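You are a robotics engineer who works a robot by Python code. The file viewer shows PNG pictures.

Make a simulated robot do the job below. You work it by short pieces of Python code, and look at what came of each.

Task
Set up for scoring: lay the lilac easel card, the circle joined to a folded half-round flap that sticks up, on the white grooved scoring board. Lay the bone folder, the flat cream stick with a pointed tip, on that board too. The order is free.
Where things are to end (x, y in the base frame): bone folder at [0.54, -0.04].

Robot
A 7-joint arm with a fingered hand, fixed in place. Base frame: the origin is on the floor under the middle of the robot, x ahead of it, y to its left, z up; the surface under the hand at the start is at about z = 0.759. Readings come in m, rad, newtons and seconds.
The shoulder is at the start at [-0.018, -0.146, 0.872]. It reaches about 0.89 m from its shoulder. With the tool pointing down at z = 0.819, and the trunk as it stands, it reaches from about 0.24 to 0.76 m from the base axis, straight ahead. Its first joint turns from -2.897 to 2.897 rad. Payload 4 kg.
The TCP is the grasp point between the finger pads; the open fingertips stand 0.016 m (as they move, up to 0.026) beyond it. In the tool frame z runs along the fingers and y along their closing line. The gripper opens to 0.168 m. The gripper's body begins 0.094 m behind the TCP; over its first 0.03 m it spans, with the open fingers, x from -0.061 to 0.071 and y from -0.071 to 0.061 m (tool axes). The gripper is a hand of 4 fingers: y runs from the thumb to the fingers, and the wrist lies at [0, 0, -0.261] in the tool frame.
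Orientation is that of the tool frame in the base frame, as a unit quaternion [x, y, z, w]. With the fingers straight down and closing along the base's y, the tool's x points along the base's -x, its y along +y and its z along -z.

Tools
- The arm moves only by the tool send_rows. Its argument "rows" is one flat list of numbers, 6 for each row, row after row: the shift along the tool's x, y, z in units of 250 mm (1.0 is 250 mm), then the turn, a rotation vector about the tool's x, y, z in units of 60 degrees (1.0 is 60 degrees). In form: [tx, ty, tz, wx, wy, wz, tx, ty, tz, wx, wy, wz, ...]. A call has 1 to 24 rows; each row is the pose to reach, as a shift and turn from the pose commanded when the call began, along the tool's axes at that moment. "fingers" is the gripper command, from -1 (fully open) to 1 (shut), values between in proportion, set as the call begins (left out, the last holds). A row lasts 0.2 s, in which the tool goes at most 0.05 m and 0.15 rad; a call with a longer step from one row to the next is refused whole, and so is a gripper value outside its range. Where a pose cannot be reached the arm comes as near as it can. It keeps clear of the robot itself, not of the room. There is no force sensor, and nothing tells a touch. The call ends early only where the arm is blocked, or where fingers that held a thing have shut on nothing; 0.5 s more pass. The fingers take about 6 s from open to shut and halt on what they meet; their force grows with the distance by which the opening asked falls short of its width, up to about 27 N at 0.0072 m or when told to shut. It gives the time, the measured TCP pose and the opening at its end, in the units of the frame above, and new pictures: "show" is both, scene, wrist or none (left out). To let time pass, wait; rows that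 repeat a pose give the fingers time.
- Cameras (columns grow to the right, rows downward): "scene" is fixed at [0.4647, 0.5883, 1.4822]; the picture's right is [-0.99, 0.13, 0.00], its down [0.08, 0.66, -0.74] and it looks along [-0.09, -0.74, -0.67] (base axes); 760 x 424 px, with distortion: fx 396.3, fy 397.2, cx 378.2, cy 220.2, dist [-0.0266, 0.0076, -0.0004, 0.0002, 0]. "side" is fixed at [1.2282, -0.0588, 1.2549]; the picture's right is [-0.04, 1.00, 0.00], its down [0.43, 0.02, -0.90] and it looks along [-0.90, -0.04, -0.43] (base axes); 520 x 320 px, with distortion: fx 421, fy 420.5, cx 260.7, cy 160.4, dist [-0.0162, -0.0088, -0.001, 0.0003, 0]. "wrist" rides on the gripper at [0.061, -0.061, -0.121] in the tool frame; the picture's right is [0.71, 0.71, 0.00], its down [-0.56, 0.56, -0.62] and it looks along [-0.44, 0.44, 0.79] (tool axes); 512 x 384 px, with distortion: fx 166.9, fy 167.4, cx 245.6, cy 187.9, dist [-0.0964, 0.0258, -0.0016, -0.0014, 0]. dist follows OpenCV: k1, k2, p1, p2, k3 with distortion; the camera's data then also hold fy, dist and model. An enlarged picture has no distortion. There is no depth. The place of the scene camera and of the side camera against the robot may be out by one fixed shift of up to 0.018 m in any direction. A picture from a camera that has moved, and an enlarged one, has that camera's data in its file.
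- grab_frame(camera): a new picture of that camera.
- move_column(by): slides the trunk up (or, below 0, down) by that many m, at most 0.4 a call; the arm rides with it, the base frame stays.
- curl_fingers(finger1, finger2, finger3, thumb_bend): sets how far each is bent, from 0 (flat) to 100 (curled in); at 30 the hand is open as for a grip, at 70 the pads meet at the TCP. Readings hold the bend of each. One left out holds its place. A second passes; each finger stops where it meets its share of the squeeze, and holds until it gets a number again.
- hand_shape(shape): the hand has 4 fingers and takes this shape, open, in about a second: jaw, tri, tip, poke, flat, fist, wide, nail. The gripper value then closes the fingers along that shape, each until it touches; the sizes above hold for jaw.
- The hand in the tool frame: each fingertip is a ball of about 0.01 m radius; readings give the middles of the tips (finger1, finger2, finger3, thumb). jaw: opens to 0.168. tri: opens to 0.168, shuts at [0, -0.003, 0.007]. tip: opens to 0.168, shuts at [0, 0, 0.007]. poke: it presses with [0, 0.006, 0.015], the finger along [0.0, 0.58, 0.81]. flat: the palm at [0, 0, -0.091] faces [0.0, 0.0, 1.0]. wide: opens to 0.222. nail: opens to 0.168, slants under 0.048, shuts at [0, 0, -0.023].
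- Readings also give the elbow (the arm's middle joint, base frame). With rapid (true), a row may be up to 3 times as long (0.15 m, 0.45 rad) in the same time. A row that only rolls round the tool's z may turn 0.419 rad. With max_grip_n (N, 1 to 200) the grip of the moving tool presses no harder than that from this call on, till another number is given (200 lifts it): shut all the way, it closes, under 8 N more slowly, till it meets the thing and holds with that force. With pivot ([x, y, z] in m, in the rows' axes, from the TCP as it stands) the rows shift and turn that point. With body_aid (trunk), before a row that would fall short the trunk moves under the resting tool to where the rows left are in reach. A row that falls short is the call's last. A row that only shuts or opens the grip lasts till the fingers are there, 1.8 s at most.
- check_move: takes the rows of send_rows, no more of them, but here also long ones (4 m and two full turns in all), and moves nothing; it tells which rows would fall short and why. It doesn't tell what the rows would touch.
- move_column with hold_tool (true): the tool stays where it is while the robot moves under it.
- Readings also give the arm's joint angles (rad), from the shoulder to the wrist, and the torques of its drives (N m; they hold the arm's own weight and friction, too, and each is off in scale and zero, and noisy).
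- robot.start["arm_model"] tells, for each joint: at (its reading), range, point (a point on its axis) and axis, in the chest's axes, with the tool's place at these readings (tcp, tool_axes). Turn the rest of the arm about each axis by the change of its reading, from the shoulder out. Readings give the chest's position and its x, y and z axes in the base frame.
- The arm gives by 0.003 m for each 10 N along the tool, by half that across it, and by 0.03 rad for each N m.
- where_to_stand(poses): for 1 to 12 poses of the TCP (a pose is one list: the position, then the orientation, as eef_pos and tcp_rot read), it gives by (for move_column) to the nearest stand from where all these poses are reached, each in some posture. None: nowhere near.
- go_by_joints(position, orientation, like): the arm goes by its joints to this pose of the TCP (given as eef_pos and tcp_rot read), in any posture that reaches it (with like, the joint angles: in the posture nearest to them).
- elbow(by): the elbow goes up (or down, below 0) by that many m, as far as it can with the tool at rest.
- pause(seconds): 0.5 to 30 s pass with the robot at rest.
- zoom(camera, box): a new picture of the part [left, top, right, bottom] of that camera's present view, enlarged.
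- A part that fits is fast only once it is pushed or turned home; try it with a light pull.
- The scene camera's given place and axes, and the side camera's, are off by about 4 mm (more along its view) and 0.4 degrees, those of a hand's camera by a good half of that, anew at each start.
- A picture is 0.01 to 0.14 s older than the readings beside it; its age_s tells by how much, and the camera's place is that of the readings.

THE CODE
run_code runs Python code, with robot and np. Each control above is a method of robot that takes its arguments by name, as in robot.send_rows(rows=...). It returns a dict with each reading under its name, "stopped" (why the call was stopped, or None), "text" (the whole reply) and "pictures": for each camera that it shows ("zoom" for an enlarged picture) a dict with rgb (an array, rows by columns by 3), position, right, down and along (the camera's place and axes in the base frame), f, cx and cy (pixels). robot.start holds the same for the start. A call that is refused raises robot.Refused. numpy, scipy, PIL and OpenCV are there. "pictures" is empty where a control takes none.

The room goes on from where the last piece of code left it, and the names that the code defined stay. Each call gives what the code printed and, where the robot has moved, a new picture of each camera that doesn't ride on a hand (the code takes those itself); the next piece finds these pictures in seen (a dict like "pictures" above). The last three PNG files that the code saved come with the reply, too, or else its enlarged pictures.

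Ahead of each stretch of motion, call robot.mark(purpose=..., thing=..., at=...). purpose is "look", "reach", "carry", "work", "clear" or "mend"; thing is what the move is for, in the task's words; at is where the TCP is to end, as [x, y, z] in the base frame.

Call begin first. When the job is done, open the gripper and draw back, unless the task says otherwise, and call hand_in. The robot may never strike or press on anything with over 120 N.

Request:
begin()

```text
The code runs in /workdir/runs/start0.
time: 0.0
eef_pos: [0.1933, -0.4551, 0.9698]
tcp_rot: [0.0, 1.0, 0.0, 0.0]
finger_gap: 0.1679
shape: jaw
bend: [30.0, 30.0, 30.0, 30.0]
fingertips: [[0.0931, 0.0002, 0.007], [0.0008, 0.0929, 0.0067], [-0.0935, 0.0004, 0.0078], [-0.0008, -0.0929, 0.0066]]
joint angles: [2.061, -0.958, 0.265, 1.307, -0.707, 1.569, -1.969]
joint torques: [0.06, -0.24, -12.01, -7.17, -0.03, 0.1, 0.0]
elbow: [0.0246, -0.2391, 1.1955]
trunk travel left (down, up): [-0.435, 0.155]
chest position: [0.0009, -0.0006, 0.9509]
chest axes: [[1.0, 0.0, 0.0001], [0.0, 1.0, 0.0001], [-0.0001, -0.0001, 1.0]]
at 0 s; pictures: scene, side
```

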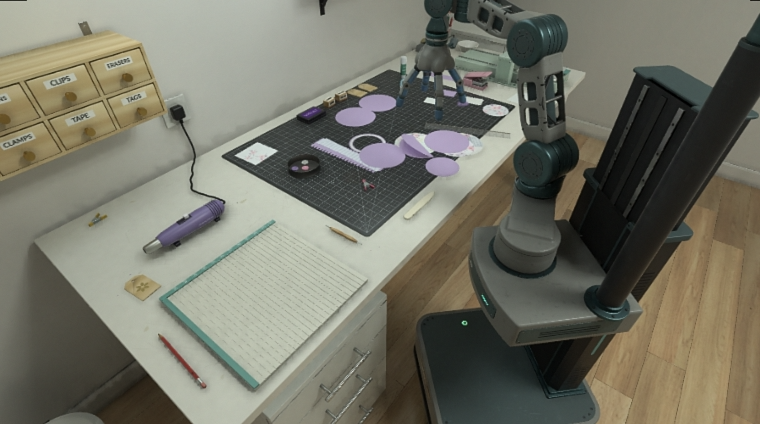

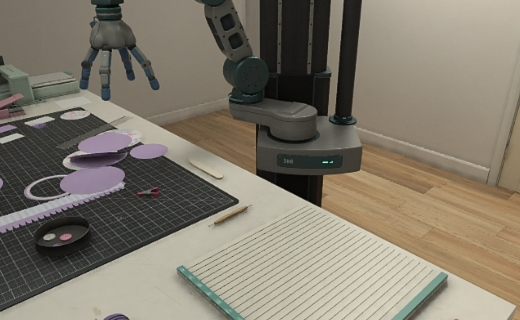

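```python
from PIL import Image
print(robot.start.keys())
print(robot.start['arm_model'])
def sv(p,name):
    Image.fromarray(p['rgb']).save(name)
z1=robot.zoom(camera='scene',box=[350,105,500,190])['pictures']['zoom']; sv(z1,'z1.png')
z2=robot.zoom(camera='side',box=[40,115,180,205])['pictures']['zoom']; sv(z2,'z2.png')
w=robot.grab_frame(camera='wrist')['pictures']['wrist']; sv(w,'w.png')
for p in (z1,z2,w): print({k:(v if k!='rgb' else v.shape) for k,v in p.items()})
```

```text
dict_keys(['stopped', 'text', 'time', 'eef_pos', 'tcp_rot', 'finger_gap', 'shape', 'bend', 'fingertips', 'joint angles', 'joint torques', 'elbow', 'trunk travel left (down, up)', 'chest position', 'chest axes', 'pictures', 'arm_model'])
{'at': [2.06158, -0.95784, 0.26494, 1.30725, -0.70599, 1.56923, -1.96856], 'range': [[-2.86234, 2.86234], [-2.35619, 2.35619], [-1.46608, 2.05949], [0.03491, 2.56563], [-1.46608, 1.46608], [-2.00713, 2.00713], [-3.00197, 3.00197]], 'point': [[0.06, 0.0001, -0.1597], [-0.0182, -0.1463, -0.0797], [-0.0182, -0.1463, 0.0001], [0.0284, -0.2386, 0.2438], [0.1236, -0.4275, 0.2795], [0.1926, -0.4565, 0.2794], [0.1927, -0.4565, 0.2094]], 'axis': [[-0.0001, -0.0001, -1.0], [-0.0001, -0.0001, -1.0], [0.8929, 0.4502, -0.0001], [0.8929, 0.4502, -0.0001], [-0.0007, 0.0012, -1.0], [0.3874, 0.9219, 0.0008], [0.0007, 0.0006, -1.0]], 'slides': [False, False, False, False, False, False, False], 'tcp': [0.1928, -0.4564, 0.0186], 'tool_axes': [[-1.0, 0.0001, -0.0007], [0.0001, 1.0, 0.0006], [0.0007, 0.0006, -1.0]]}
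{'position': array([0.4647, 0.5883, 1.4822]), 'right': array([-0.992,  0.126,  0.   ]), 'down': array([ 0.0844,  0.6648, -0.7422]), 'along': array([-0.0935, -0.7363, -0.6702]), 'f': 1958.4, 'cx': 147.5, 'cy': 570.3, 'age_s': 0.069, 'rgb': (422, 760, 3)}
{'position': array([ 1.2282, -0.0588,  1.2549]), 'right': array([-0.0432,  0.9991,  0.    ]), 'down': array([ 0.4252,  0.0184, -0.9049]), 'along': array([-0.9041, -0.0391, -0.4256]), 'f': 1491.8, 'cx': 796.4, 'cy': 161.4, 'age_s': 0.086, 'rgb': (321, 520, 3)}
{'position': array([ 0.1321, -0.5174,  1.0911]), 'right': array([-0.7072,  0.7071, -0.0011]), 'down': array([0.5569, 0.5578, 0.6154]), 'along': array([ 0.4358,  0.4346, -0.7882]), 'f': 166.9, 'cx': 245.6, 'cy': 187.9, 'fy': 167.4, 'dist': array([-0.0964,  0.0258, -0.0016, -0.0014,  0.    ]), 'model': 'radial', 'age_s': 0.043, 'rgb': (384, 512, 3)}
at 0 s; pictures: z1.png, z2.png, w.png
```

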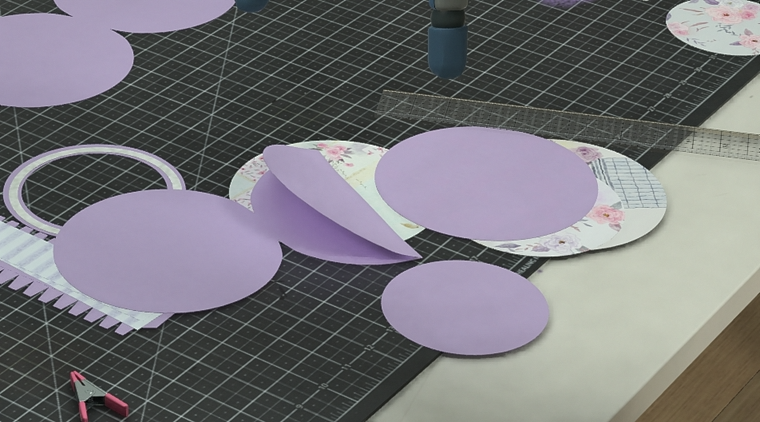

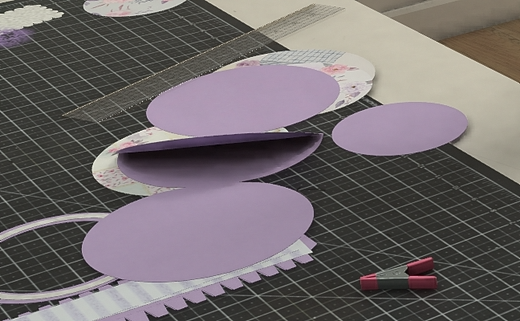

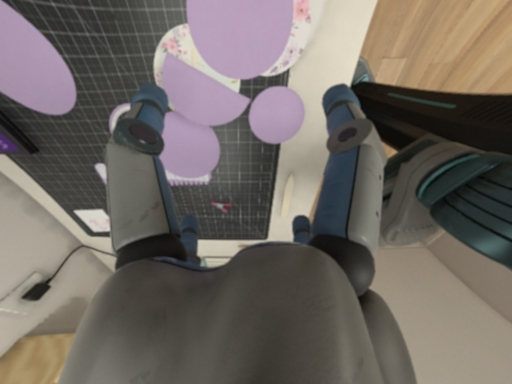

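```python
zs=robot.zoom(camera='scene',box=[385,122,445,167])['pictures']['zoom']; sv(zs,'z1.png')
zd=robot.zoom(camera='side',box=[58,135,143,180])['pictures']['zoom']; sv(zd,'z2.png')
zw=robot.zoom(camera='wrist',box=[140,35,270,145])['pictures']['zoom']; sv(zw,'w.png')
for p in (zs,zd,zw): print({k:(v if k!='rgb' else v.shape) for k,v in p.items()})
```

```text
{'position': array([0.4647, 0.5883, 1.4822]), 'right': array([-0.992,  0.126,  0.   ]), 'down': array([ 0.0844,  0.6648, -0.7422]), 'along': array([-0.0935, -0.7363, -0.6702]), 'f': 3706.5, 'cx': 35.0, 'cy': 918.4, 'age_s': 0.069, 'rgb': (422, 760, 3)}
{'position': array([ 1.2282, -0.0588,  1.2549]), 'right': array([-0.0432,  0.9991,  0.    ]), 'down': array([ 0.4252,  0.0184, -0.9049]), 'along': array([-0.9041, -0.0391, -0.4256]), 'f': 2553.0, 'cx': 1234.7, 'cy': 177.3, 'age_s': 0.086, 'rgb': (321, 520, 3)}
{'position': array([ 0.1321, -0.5174,  1.0911]), 'right': array([-0.7072,  0.7071, -0.0011]), 'down': array([0.5569, 0.5578, 0.6154]), 'along': array([ 0.4358,  0.4346, -0.7882]), 'f': 524.2, 'cx': 394.1, 'cy': 519.2, 'age_s': 0.043, 'rgb': (384, 512, 3)}
at 0 s; pictures: z1.png, z2.png, w.png
```

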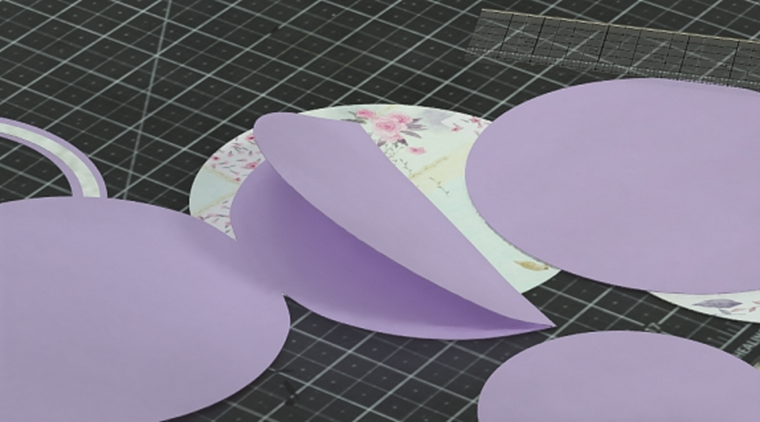

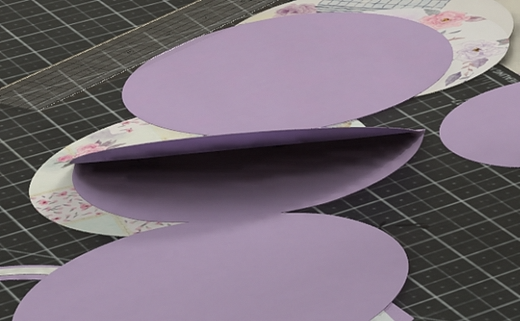

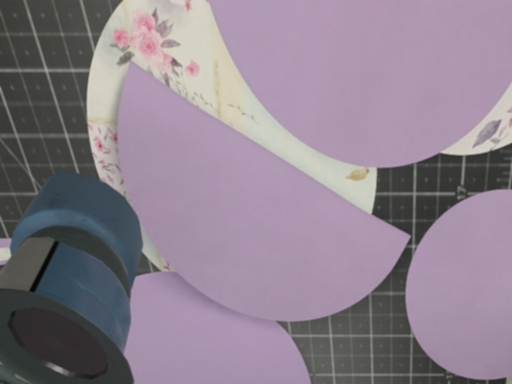

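```python
import cv2
np.set_printoptions(precision=4,suppress=True)
def ray(p,u,v):
    fy=p.get('fy',p['f'])
    if 'dist' in p:
        K=np.array([[p['f'],0,p['cx']],[0,fy,p['cy']],[0,0,1]])
        x,y=cv2.undistortPoints(np.array([[[u,v]]],float),K,np.array(p['dist'],float))[0,0]
    else:
        x,y=(u-p['cx'])/p['f'],(v-p['cy'])/fy
    d=x*np.array(p['right'])+y*np.array(p['down'])+np.array(p['along'])
    return np.array(p['position']),d/np.linalg.norm(d)
def onz(p,u,v,z):
    o,d=ray(p,u,v); return o+d*(z-o[2])/d[2]
def tri(*obs):
    A=np.zeros((3,3));b=np.zeros(3);R=[]
    for p,u,v in obs:
        o,d=ray(p,u,v);M=np.eye(3)-np.outer(d,d);A+=M;b+=M@o;R.append((o,M))
    X=np.linalg.solve(A,b)
    return X,[round(float(np.linalg.norm(M@(X-o))),4) for o,M in R]
def proj(p,X):
    X=np.atleast_2d(X)-np.array(p['position'])
    c=np.stack([X@np.array(p['right']),X@np.array(p['down']),X@np.array(p['along'])],1)
    x,y=c[:,0]/c[:,2],c[:,1]/c[:,2]
    if 'dist' in p:
        k1,k2,p1,p2,k3=p['dist'];r2=x*x+y*y;k=1+k1*r2+k2*r2**2+k3*r2**3
        x,y=x*k+2*p1*x*y+p2*(r2+2*x*x),y*k+p1*(r2+2*y*y)+2*p2*x*y
    return np.stack([x*p['f']+p['cx'],y*p.get('fy',p['f'])+p['cy']],1)
print('corner A',tri((zs,556,326),(zd,424,130),(zw,410,236)))
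print('corner B',tri((zs,361,124),(zd,73,160),(zw,131,62)))
for a in [((zs,556,326),(zd,424,130)),((zs,556,326),(zw,410,236)),((zd,424,130),(zw,410,236)),((zs,361,124),(zd,73,160)),((zs,361,124),(zw,131,62)),((zd,73,160),(zw,131,62))]: print(tri(*a))
def ortho(p,x0,x1,y0,y1,z,res=0.0005):
    xs=np.arange(x0,x1,res);ys=np.arange(y1,y0,-res)
    X,Y=np.meshgrid(xs,ys)
    uv=proj(p,np.stack([X.ravel(),Y.ravel(),np.full(X.size,z)],1)).astype(np.float32)
    im=cv2.remap(p['rgb'],uv[:,0].reshape(X.shape),uv[:,1].reshape(X.shape),cv2.INTER_CUBIC)
    im=np.ascontiguousarray(im)
    for x in np.arange(np.ceil(x0*20)/20,x1,0.05):
        u=int(round((x-x0)/res));cv2.line(im,(u,0),(u,8),(255,0,0),1);cv2.putText(im,'%.2f'%x,(u-15,20),0,0.35,(255,0,0),1)
        for y in np.arange(np.ceil(y0*20)/20,y1,0.05):
            cv2.drawMarker(im,(u,int(round((y1-y)/res))),(255,0,0),cv2.MARKER_CROSS,5,1)
    for y in np.arange(np.ceil(y0*20)/20,y1,0.05):
        v=int(round((y1-y)/res));cv2.putText(im,'%.2f'%y,(0,v+4),0,0.35,(255,0,0),1)
    return im
S0=robot.start['pictures']['scene'];D0=robot.start['pictures']['side'];W0=w
Image.fromarray(ortho(S0,0.0,0.95,-0.65,0.3,0.76,0.001)).save('o1.png')
zf=robot.zoom(camera='scene',box=[385,182,455,227])['pictures']['zoom']; sv(zf,'z1.png')
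zg=robot.zoom(camera='side',box=[170,148,240,190])['pictures']['zoom']; sv(zg,'z2.png')
```

```text
corner A (array([ 0.1574, -0.4768,  0.7709]), [0.0105, 0.007, 0.0078])
corner B (array([ 0.1992, -0.6213,  0.7708]), [0.0114, 0.009, 0.0086])
(array([ 0.1426, -0.49  ,  0.7609]), [0.0002, 0.0002])
(array([ 0.1564, -0.4714,  0.7757]), [0.008, 0.008])
(array([ 0.1658, -0.4768,  0.7723]), [0.0036, 0.0036])
(array([ 0.1832, -0.64  ,  0.7599]), [0.0011, 0.0011])
(array([ 0.197 , -0.6094,  0.7806]), [0.0071, 0.0071])
(array([ 0.2079, -0.6209,  0.7715]), [0.0054, 0.0054])
at 0 s; pictures: o1.png, z1.png, z2.png
```

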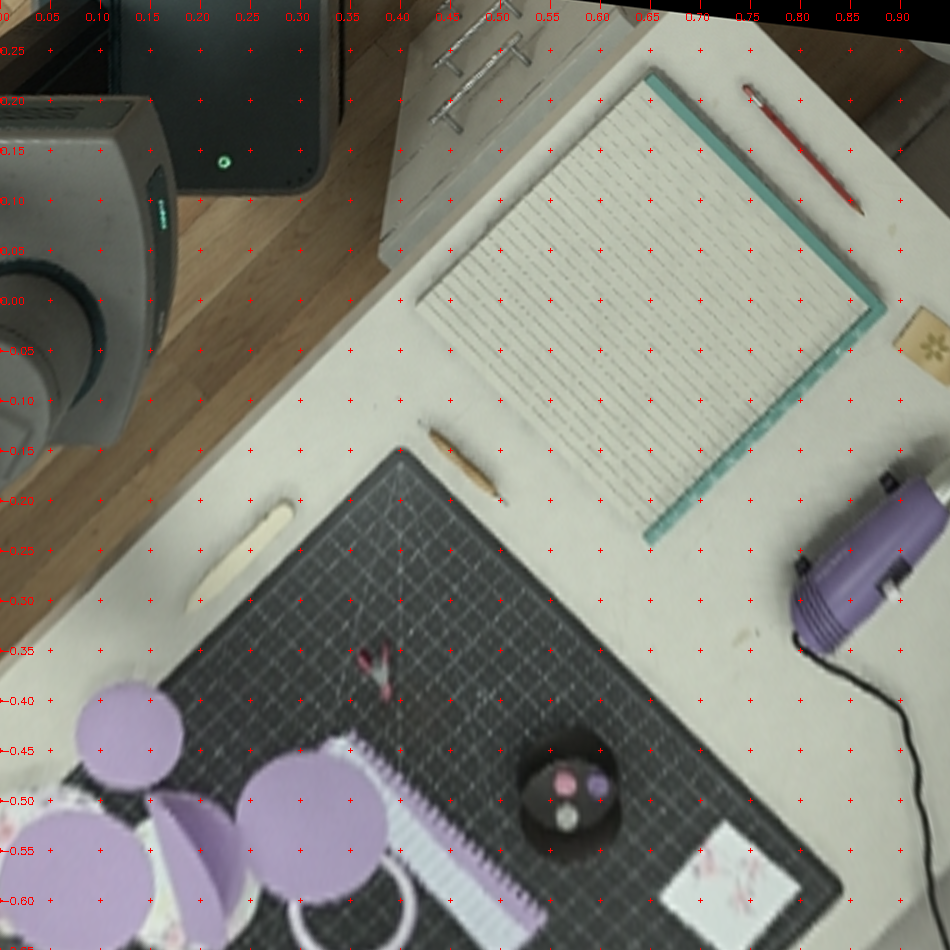

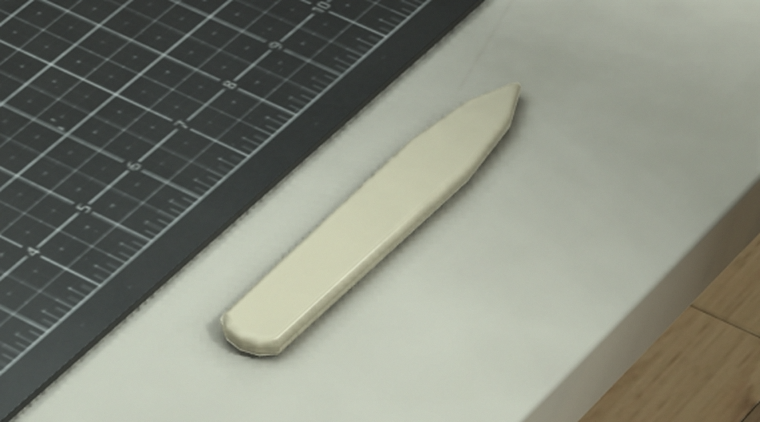

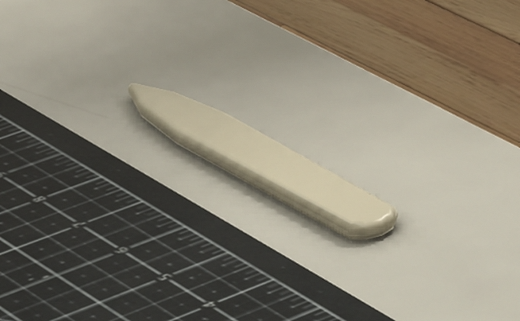

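```python
from scipy.spatial.transform import Rotation as Rot
st=robot.start
R0=Rot.from_quat(st['tcp_rot']);tips=R0.apply(st['fingertips'])+st['eef_pos'];print(tips)
hs=robot.zoom(camera='scene',box=[385,70,485,126])['pictures']['zoom']
hd=robot.zoom(camera='side',box=[68,45,172,109])['pictures']['zoom']
for p,n in ((hs,'z1.png'),(hd,'z2.png')):
    im=cv2.resize(p['rgb'],None,fx=2,fy=2,interpolation=cv2.INTER_CUBIC)
    uv=proj(p,tips);print(uv)
    for (u,v),t in zip(uv,tips):
        r=0.01*p['f']/((t-p['position'])@p['along'])
        cv2.circle(im,(int(2*u+.5),int(2*v+.5)),int(2*r),(255,0,0),1)
    Image.fromarray(im).save(n)
```

```text
[[ 0.1002 -0.4549  0.9628]
 [ 0.1925 -0.3622  0.9631]
 [ 0.2868 -0.4547  0.962 ]
 [ 0.1941 -0.548   0.9632]]
[[546.0326 252.6365]
 [368.2736 380.8456]
 [ 71.5775 282.5444]
 [260.3357 162.7566]]
[[335.5844 174.9319]
 [457.2394 221.5084]
 [212.9942 275.4326]
 [100.6035 217.9302]]
at 0 s; pictures: z1.png, z2.png
```

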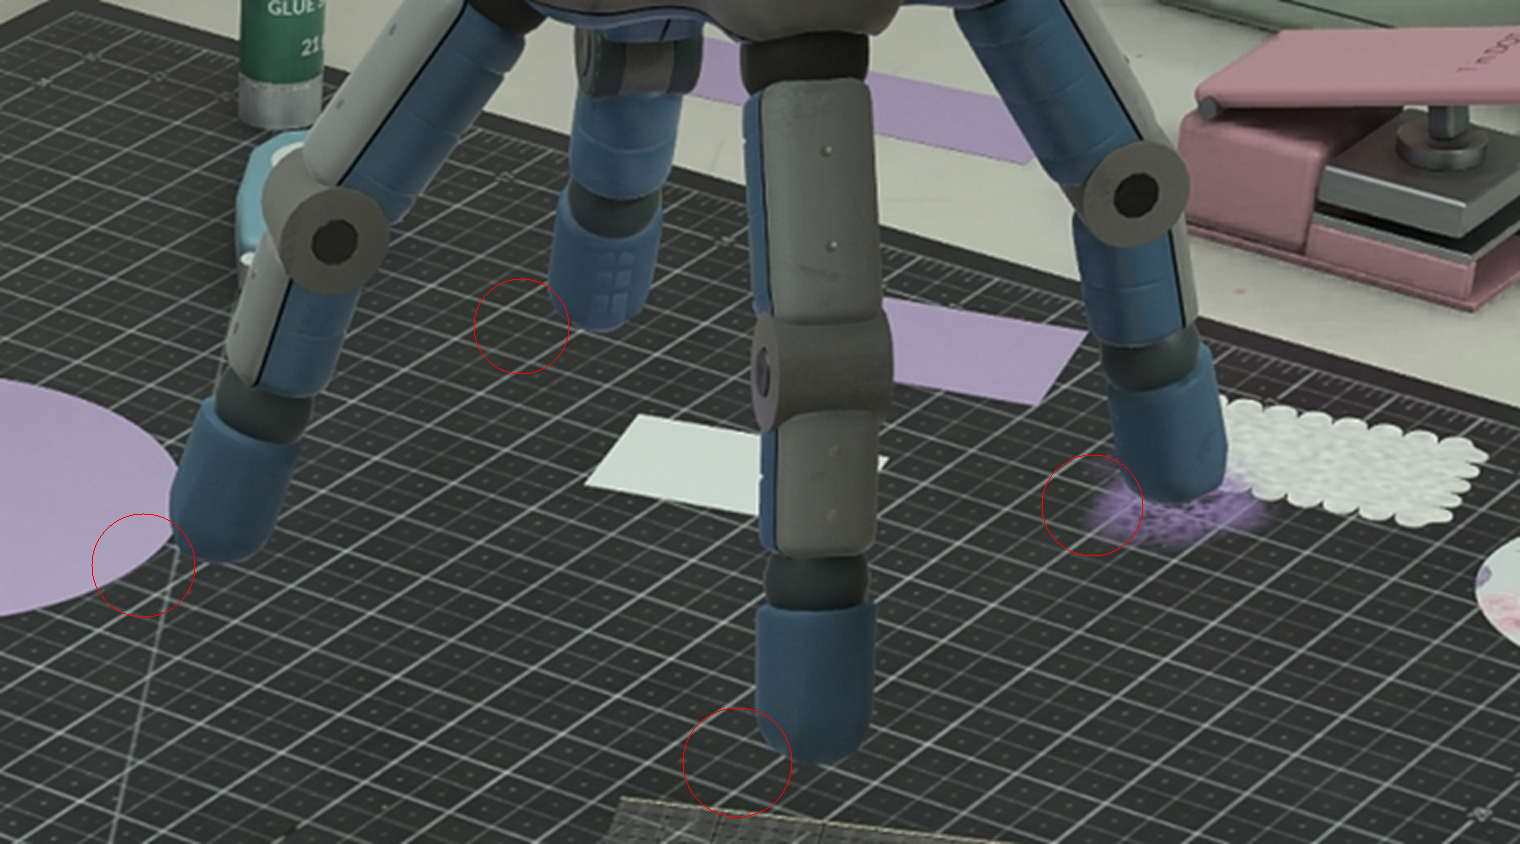

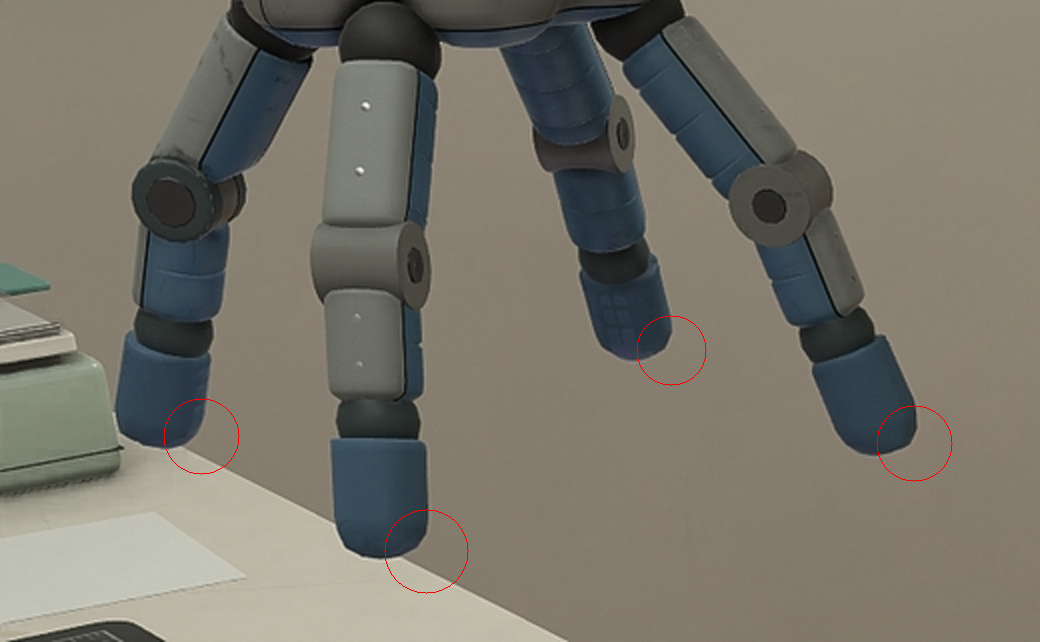

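```python
ts=np.array([(1172,452),(816,711),(222,513),(600,285)])/2-.25
td=np.array([(635,326),(874,418),(381,518),(160,411)])/2-.25
E=[]
for a,b,t in zip(ts,td,tips):
    X,e=tri((hs,*a),(hd,*b));print(X,e,t-X);E.append(t-X)
shift=np.mean(E,0);print(shift)
def fix(p):
    q=dict(p);q['position']=np.array(p['position'])+shift;return q
print('corner A',tri((fix(zs),556,326),(fix(zd),424,130),(zw,410,236)),onz(zw,410,236,0.759))
print('corner B',tri((fix(zs),361,124),(fix(zd),73,160),(zw,131,62)),onz(zw,131,62,0.759))
print('folder tip',tri((fix(zf),518,86),(fix(zg),131,85)))
zw2=robot.zoom(camera='wrist',box=[250,160,330,225])['pictures']['zoom']; sv(zw2,'w.png')
zw3=robot.zoom(camera='wrist',box=[130,95,260,225])['pictures']['zoom']; sv(zw3,'w2.png')
```

```text
[ 0.0797 -0.4718  0.9645] [0.0002, 0.0002] [ 0.0205  0.0169 -0.0017]
[ 0.1743 -0.3775  0.9644] [0.0003, 0.0003] [ 0.0182  0.0153 -0.0013]
[ 0.2688 -0.4719  0.964 ] [0.0006, 0.0006] [ 0.018   0.0172 -0.002 ]
[ 0.1735 -0.5674  0.9632] [0.0009, 0.0009] [ 0.0206  0.0194 -0.    ]
[ 0.0193  0.0172 -0.0013]
corner A (array([ 0.164 , -0.4716,  0.7608]), [0.0017, 0.0004, 0.0015]) [ 0.1657 -0.4716  0.759 ]
corner B (array([ 0.2061, -0.6192,  0.761 ]), [0.0029, 0.0018, 0.002]) [ 0.2086 -0.6194  0.759 ]
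folder tip (array([ 0.2026, -0.2891,  0.7623]), [0.0, 0.0])
at 0 s; pictures: w.png, w2.png
```

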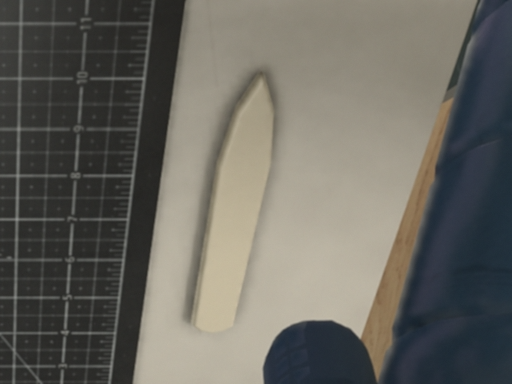

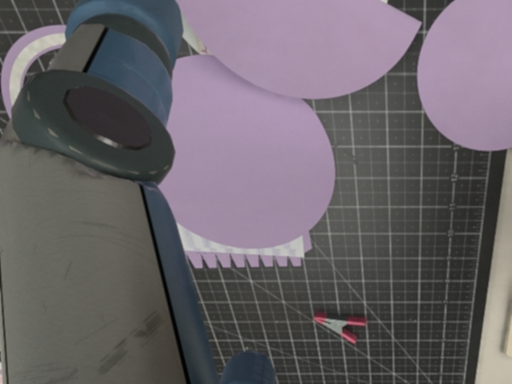

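```python
from scipy.optimize import least_squares
def card_pts(q,n=200):
    mx,my,mz,yaw,r,al=q[:6]
    u=np.array([np.cos(yaw),np.sin(yaw),0]);v=np.array([-np.sin(yaw),np.cos(yaw),0]);M=np.array([mx,my,mz])
    t=np.linspace(-np.pi/2,np.pi/2,n)[:,None]
    f=u*np.cos(al)+np.array([0,0,1])*np.sin(al)
    rf=q[6] if len(q)>6 else r
    return M+rf*np.cos(t)*f+r*np.sin(t)*v, M+r*np.cos(t)*u+r*np.sin(t)*v
flap_obs=[(fix(zs),[(253,130),(260,117),(280,112),(320,116),(270,162),(300,195),(350,235),(400,265),(450,292),(500,313)]),
          (zw,[(120,110),(119,150),(130,205),(200,293),(250,316),(290,321),(340,311),(380,284),(400,258)]),
          (fix(zd),[(150,157),(250,147),(350,139)])]
base_obs=[(fix(zs),[(230,210),(240,182),(300,304),(350,326),(440,339),(500,336)]),(fix(zd),[(73,180),(100,207),(160,221),(380,184),(415,155),(330,203)])]
cor=[(fix(zs),(556,326),(361,124)),(zw,(410,236),(131,62)),(fix(zd),(424,130),(73,160))]
def res(q):
    F,B=card_pts(q,1500);out=[]
    offs=[q[7:9],np.zeros(2),q[9:11]]
    def d(p,P,pts,o):
        uv=proj(p,P)+o;s=np.linalg.norm(P[0]-p['position'])/p['f']
        return [np.min(np.linalg.norm(uv-np.array(x),axis=1))*s for x in pts]
    for (p,pts),o in zip(flap_obs,offs): out+=d(p,F,pts,o)
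    for (p,pts),o in zip(base_obs,[offs[0],offs[2]]): out+=d(p,B,pts,o)
    for (p,a,b),o in zip(cor,offs):
        s=np.linalg.norm(F[0]-p['position'])/p['f']
        out+=list((proj(p,F[-1])[0]+o-a)*s)+list((proj(p,F[0])[0]+o-b)*s)
    out+=list(q[7:11]*0.0004*0.1)
    return np.array(out)*1000
r=least_squares(res,[0.186,-0.5455,0.761,0.28,0.076,0.5,0.076,0,0,0,0],x_scale=[.001]*3+[.01,.001,.01,.001,1,1,1,1],diff_step=1e-3)
print(r.x,np.degrees(r.x[[3,5]]),np.std(r.fun));cq=r.x
circ=[onz(fix(z1),u,v,0.762) for u,v in [(53,255),(80,214),(170,189),(283,255),(250,291),(165,313),(90,298)]]
circ=np.array(circ)
rc=least_squares(lambda c:np.linalg.norm(circ[:,:2]-c[:2],axis=1)-c[2],[0.33,-0.5,0.07]);print(rc.x,rc.fun)
ims=[]
for p,o in ((fix(zs),cq[7:9]),(fix(zd),cq[9:11]),(zw,0)):
    im=p['rgb'].copy();F,B=card_pts(cq,40)
    for P,c in ((F,(255,0,0)),(B,(0,255,0))):
        for u,v in proj(p,P)+o: cv2.circle(im,(int(round(u)),int(round(v))),1,c,-1)
    ims.append(cv2.resize(im,(int(im.shape[1]*500/im.shape[0]),500)))
Image.fromarray(np.hstack(ims)).save('o1.png')
Image.fromarray(ortho(fix(z1),0.05,0.5,-0.7,-0.35,0.761,0.0005)).save('o2.png')
```

```text
[ 0.1881 -0.5452  0.7586  0.2792  0.0781  0.4437  0.0808 10.431  -6.0644
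  0.9385 -2.1495] [15.9954 25.4213] 1.1381446678489118
[ 0.3302 -0.5014  0.0756] [ 0.0009 -0.002   0.0005  0.0019 -0.0023 -0.0004  0.0014]
at 0 s; pictures: o2.png
```

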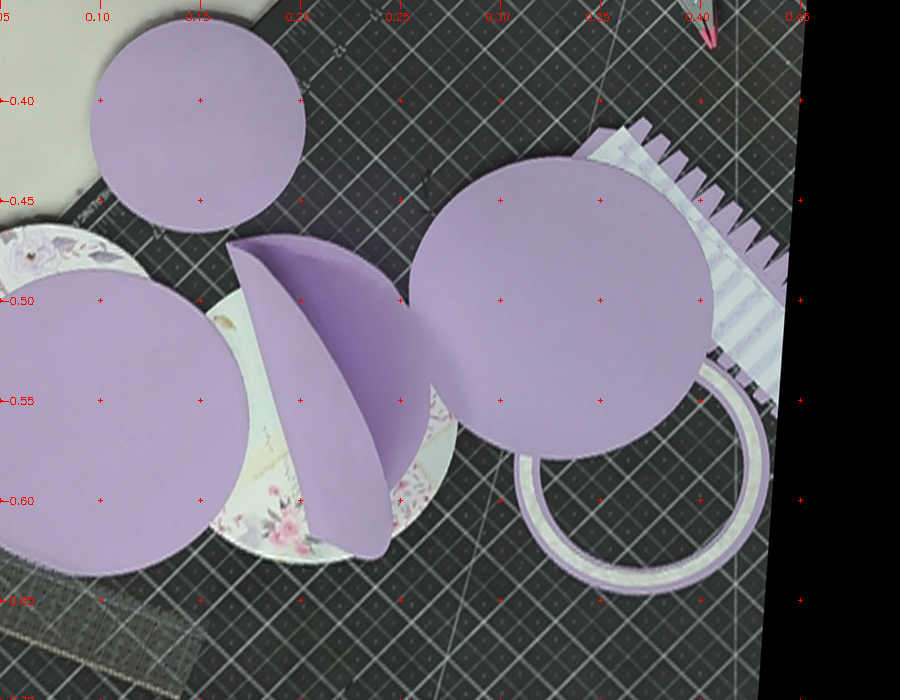

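View /workdir/runs/start0/o1.png

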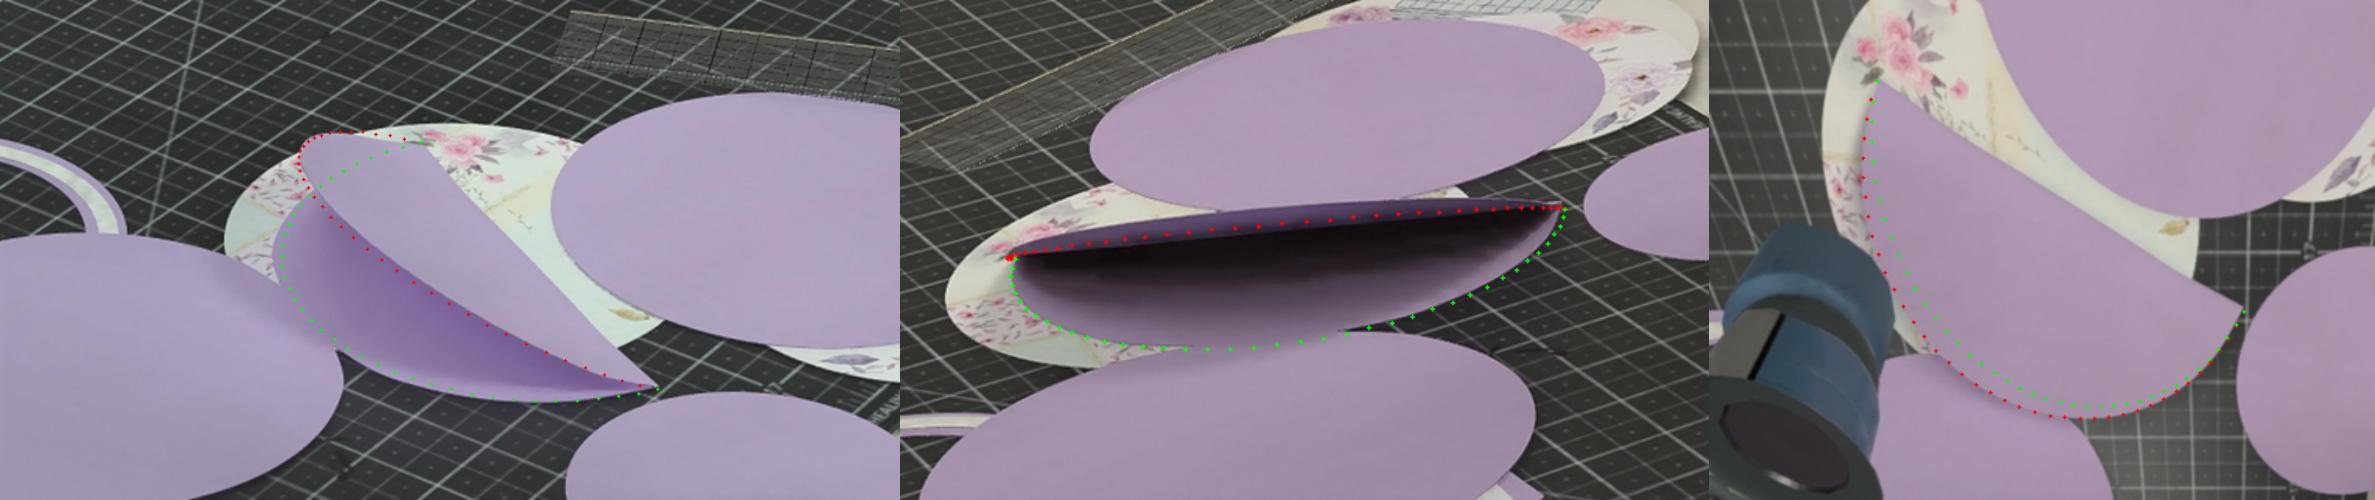

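```python
h1=robot.zoom(camera='scene',box=[385,25,485,120])['pictures']['zoom']
h2=robot.zoom(camera='side',box=[60,0,180,105])['pictures']['zoom']
Image.fromarray(cv2.resize(h1['rgb'],None,fx=2,fy=2,interpolation=cv2.INTER_CUBIC)).save('z1.png')
Image.fromarray(cv2.resize(h2['rgb'],None,fx=2,fy=2,interpolation=cv2.INTER_CUBIC)).save('z2.png')
b1=robot.zoom(camera='scene',box=[140,210,400,400])['pictures']['zoom'];sv(b1,'b1.png')
```

```text
at 0 s; pictures: z1.png, z2.png, b1.png
```

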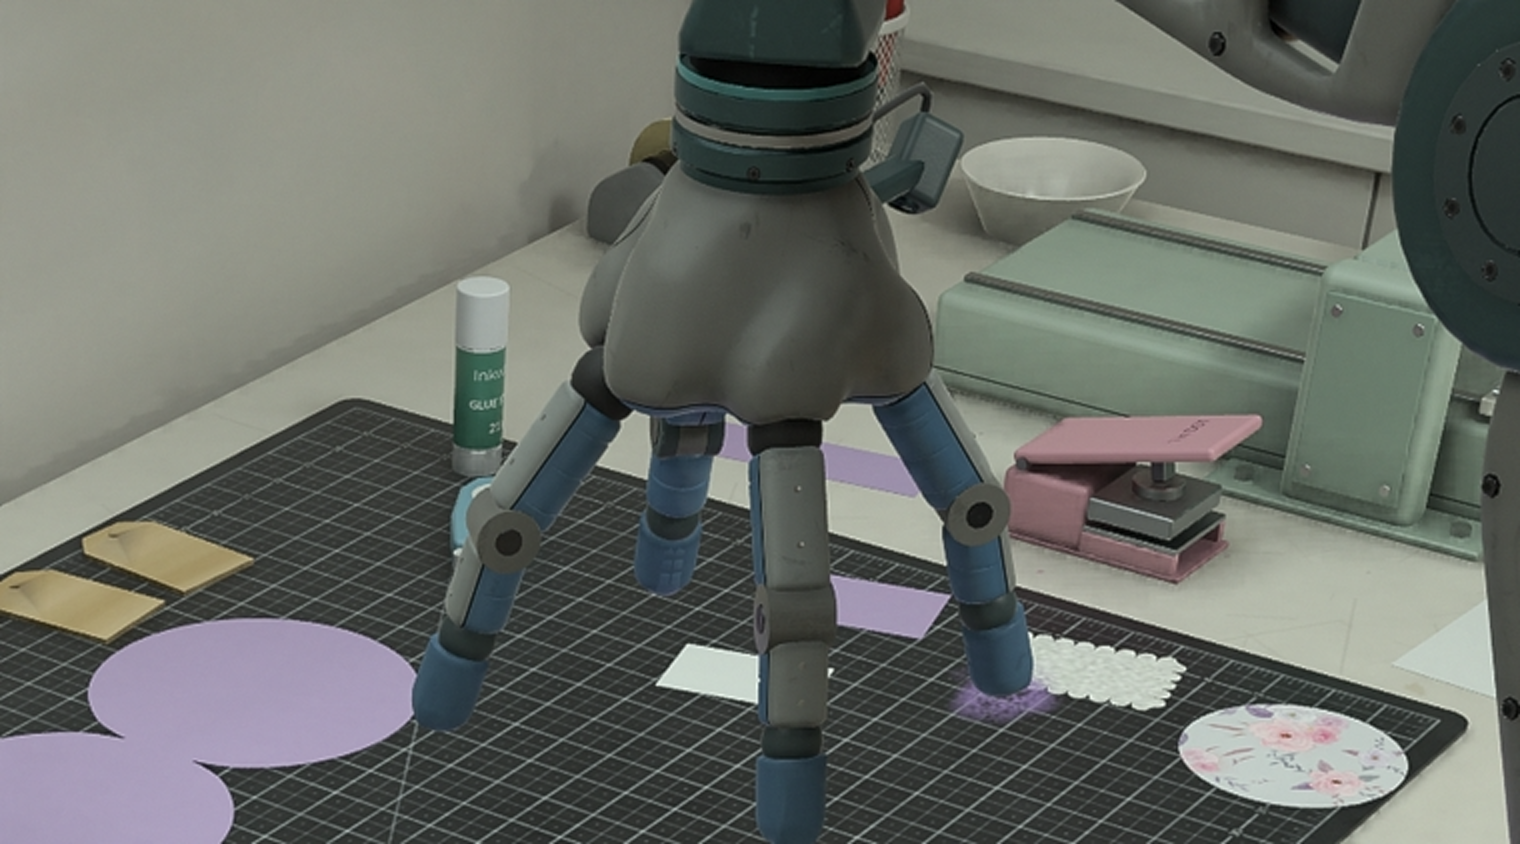

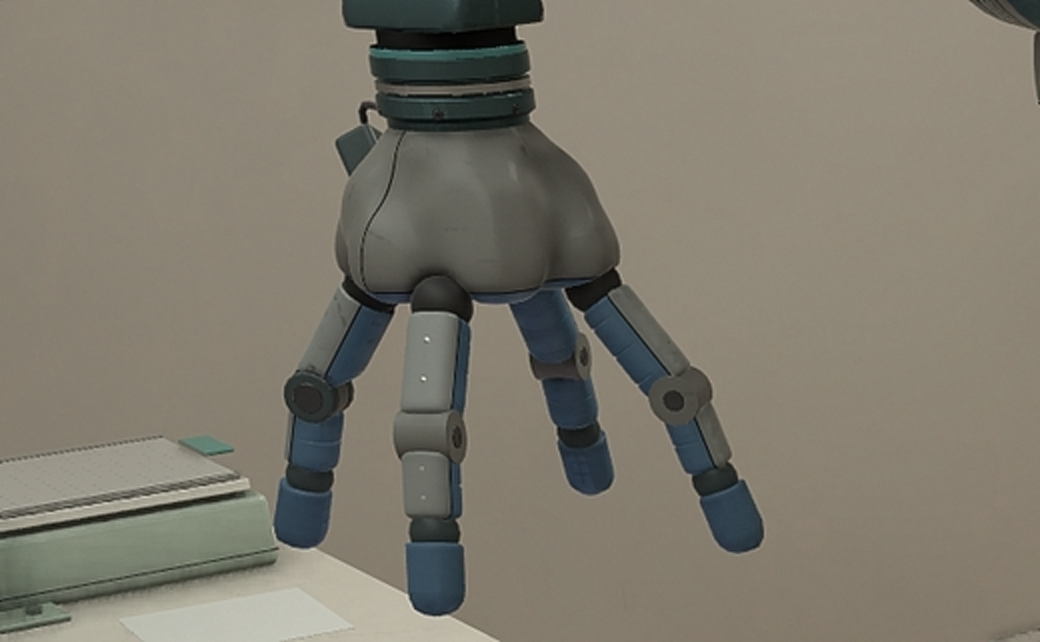

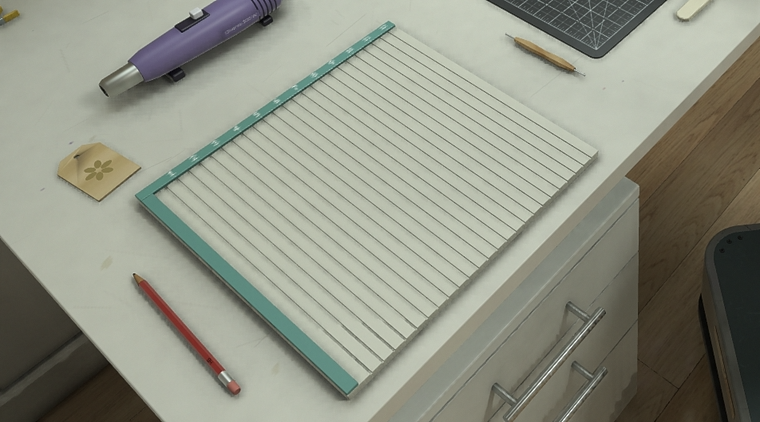

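```python
Image.fromarray(cv2.resize(zd['rgb'][100:240,50:450],None,fx=4,fy=4,interpolation=cv2.INTER_CUBIC)).save('z1.png')
flap_obs[2]=(fix(zd),[(150,142),(250,133),(350,127)])
r=least_squares(res,[0.186,-0.5455,0.761,0.28,0.076,0.5,0.076,0.1,0.1,0.1,0.1],x_scale=[.001]*3+[.01,.001,.01,.001,1,1,1,1])
print(r.x,np.degrees(r.x[[3,5]]),np.std(r.fun));cq=r.x
# finger joints in their planes
def onplane(p,u,v,P,n):
    o,d=ray(p,u,v);return o+d*((P-o)@n)/(d@n)
P0=np.array(st['eef_pos'])
for nm,(u,v),off in [('base',(607,378),0),('knuckle',(507,543),0.012),('dip',(468,632),0),('tip',(444,701),0)]:
    print('f3',nm,R0.inv().apply(onplane(fix(h1),u/2,v/2,P0+[0,off,0],np.array([0,1,0]))-P0))
for nm,(u,v),off in [('base',(590,279),0),('knuckle',(673,400),0.012),('dip',(715,481),0),('tip',(739,528),0)]:
    print('f2',nm,R0.inv().apply(onplane(fix(h2),u/2,v/2,P0+[off,0,0],np.array([1,0,0]))-P0))
for nm,(u,v),off in [('base',(372,287),0),('knuckle',(309,400),0.012),('dip',(309,478),0),('tip',(301,523),0)]:
    print('th',nm,R0.inv().apply(onplane(fix(h2),u/2,v/2,P0+[off,0,0],np.array([1,0,0]))-P0))
b2=robot.zoom(camera='side',box=[165,190,460,320])['pictures']['zoom']
Image.fromarray(cv2.resize(b2['rgb'],None,fx=3,fy=3,interpolation=cv2.INTER_CUBIC)).save('z2.png')
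Image.fromarray(ortho(fix(b1),0.38,0.95,-0.28,0.29,0.765,0.0006)).save('o2.png')
```

```text
[ 0.1879 -0.5454  0.7572  0.279   0.0781  0.4862  0.0822  8.7012 -6.5521
  0.653  -6.9932] [15.9835 27.8548] 0.9379321245350284
f3 base [-0.0467  0.     -0.0962]
f3 knuckle [-0.0782  0.012  -0.05  ]
f3 dip [-0.0872  0.     -0.0155]
f3 tip [-0.0943  0.      0.008 ]
f2 base [-0.      0.0447 -0.098 ]
f2 knuckle [-0.012   0.0772 -0.0513]
f2 dip [-0.      0.0873 -0.0145]
f2 tip [-0.      0.0954  0.0057]
th base [-0.     -0.0469 -0.094 ]
th knuckle [-0.012  -0.0762 -0.0499]
th dip [-0.     -0.0879 -0.0139]
th tip [-0.     -0.095   0.0058]
at 0 s; pictures: z1.png, z2.png, o2.png
```

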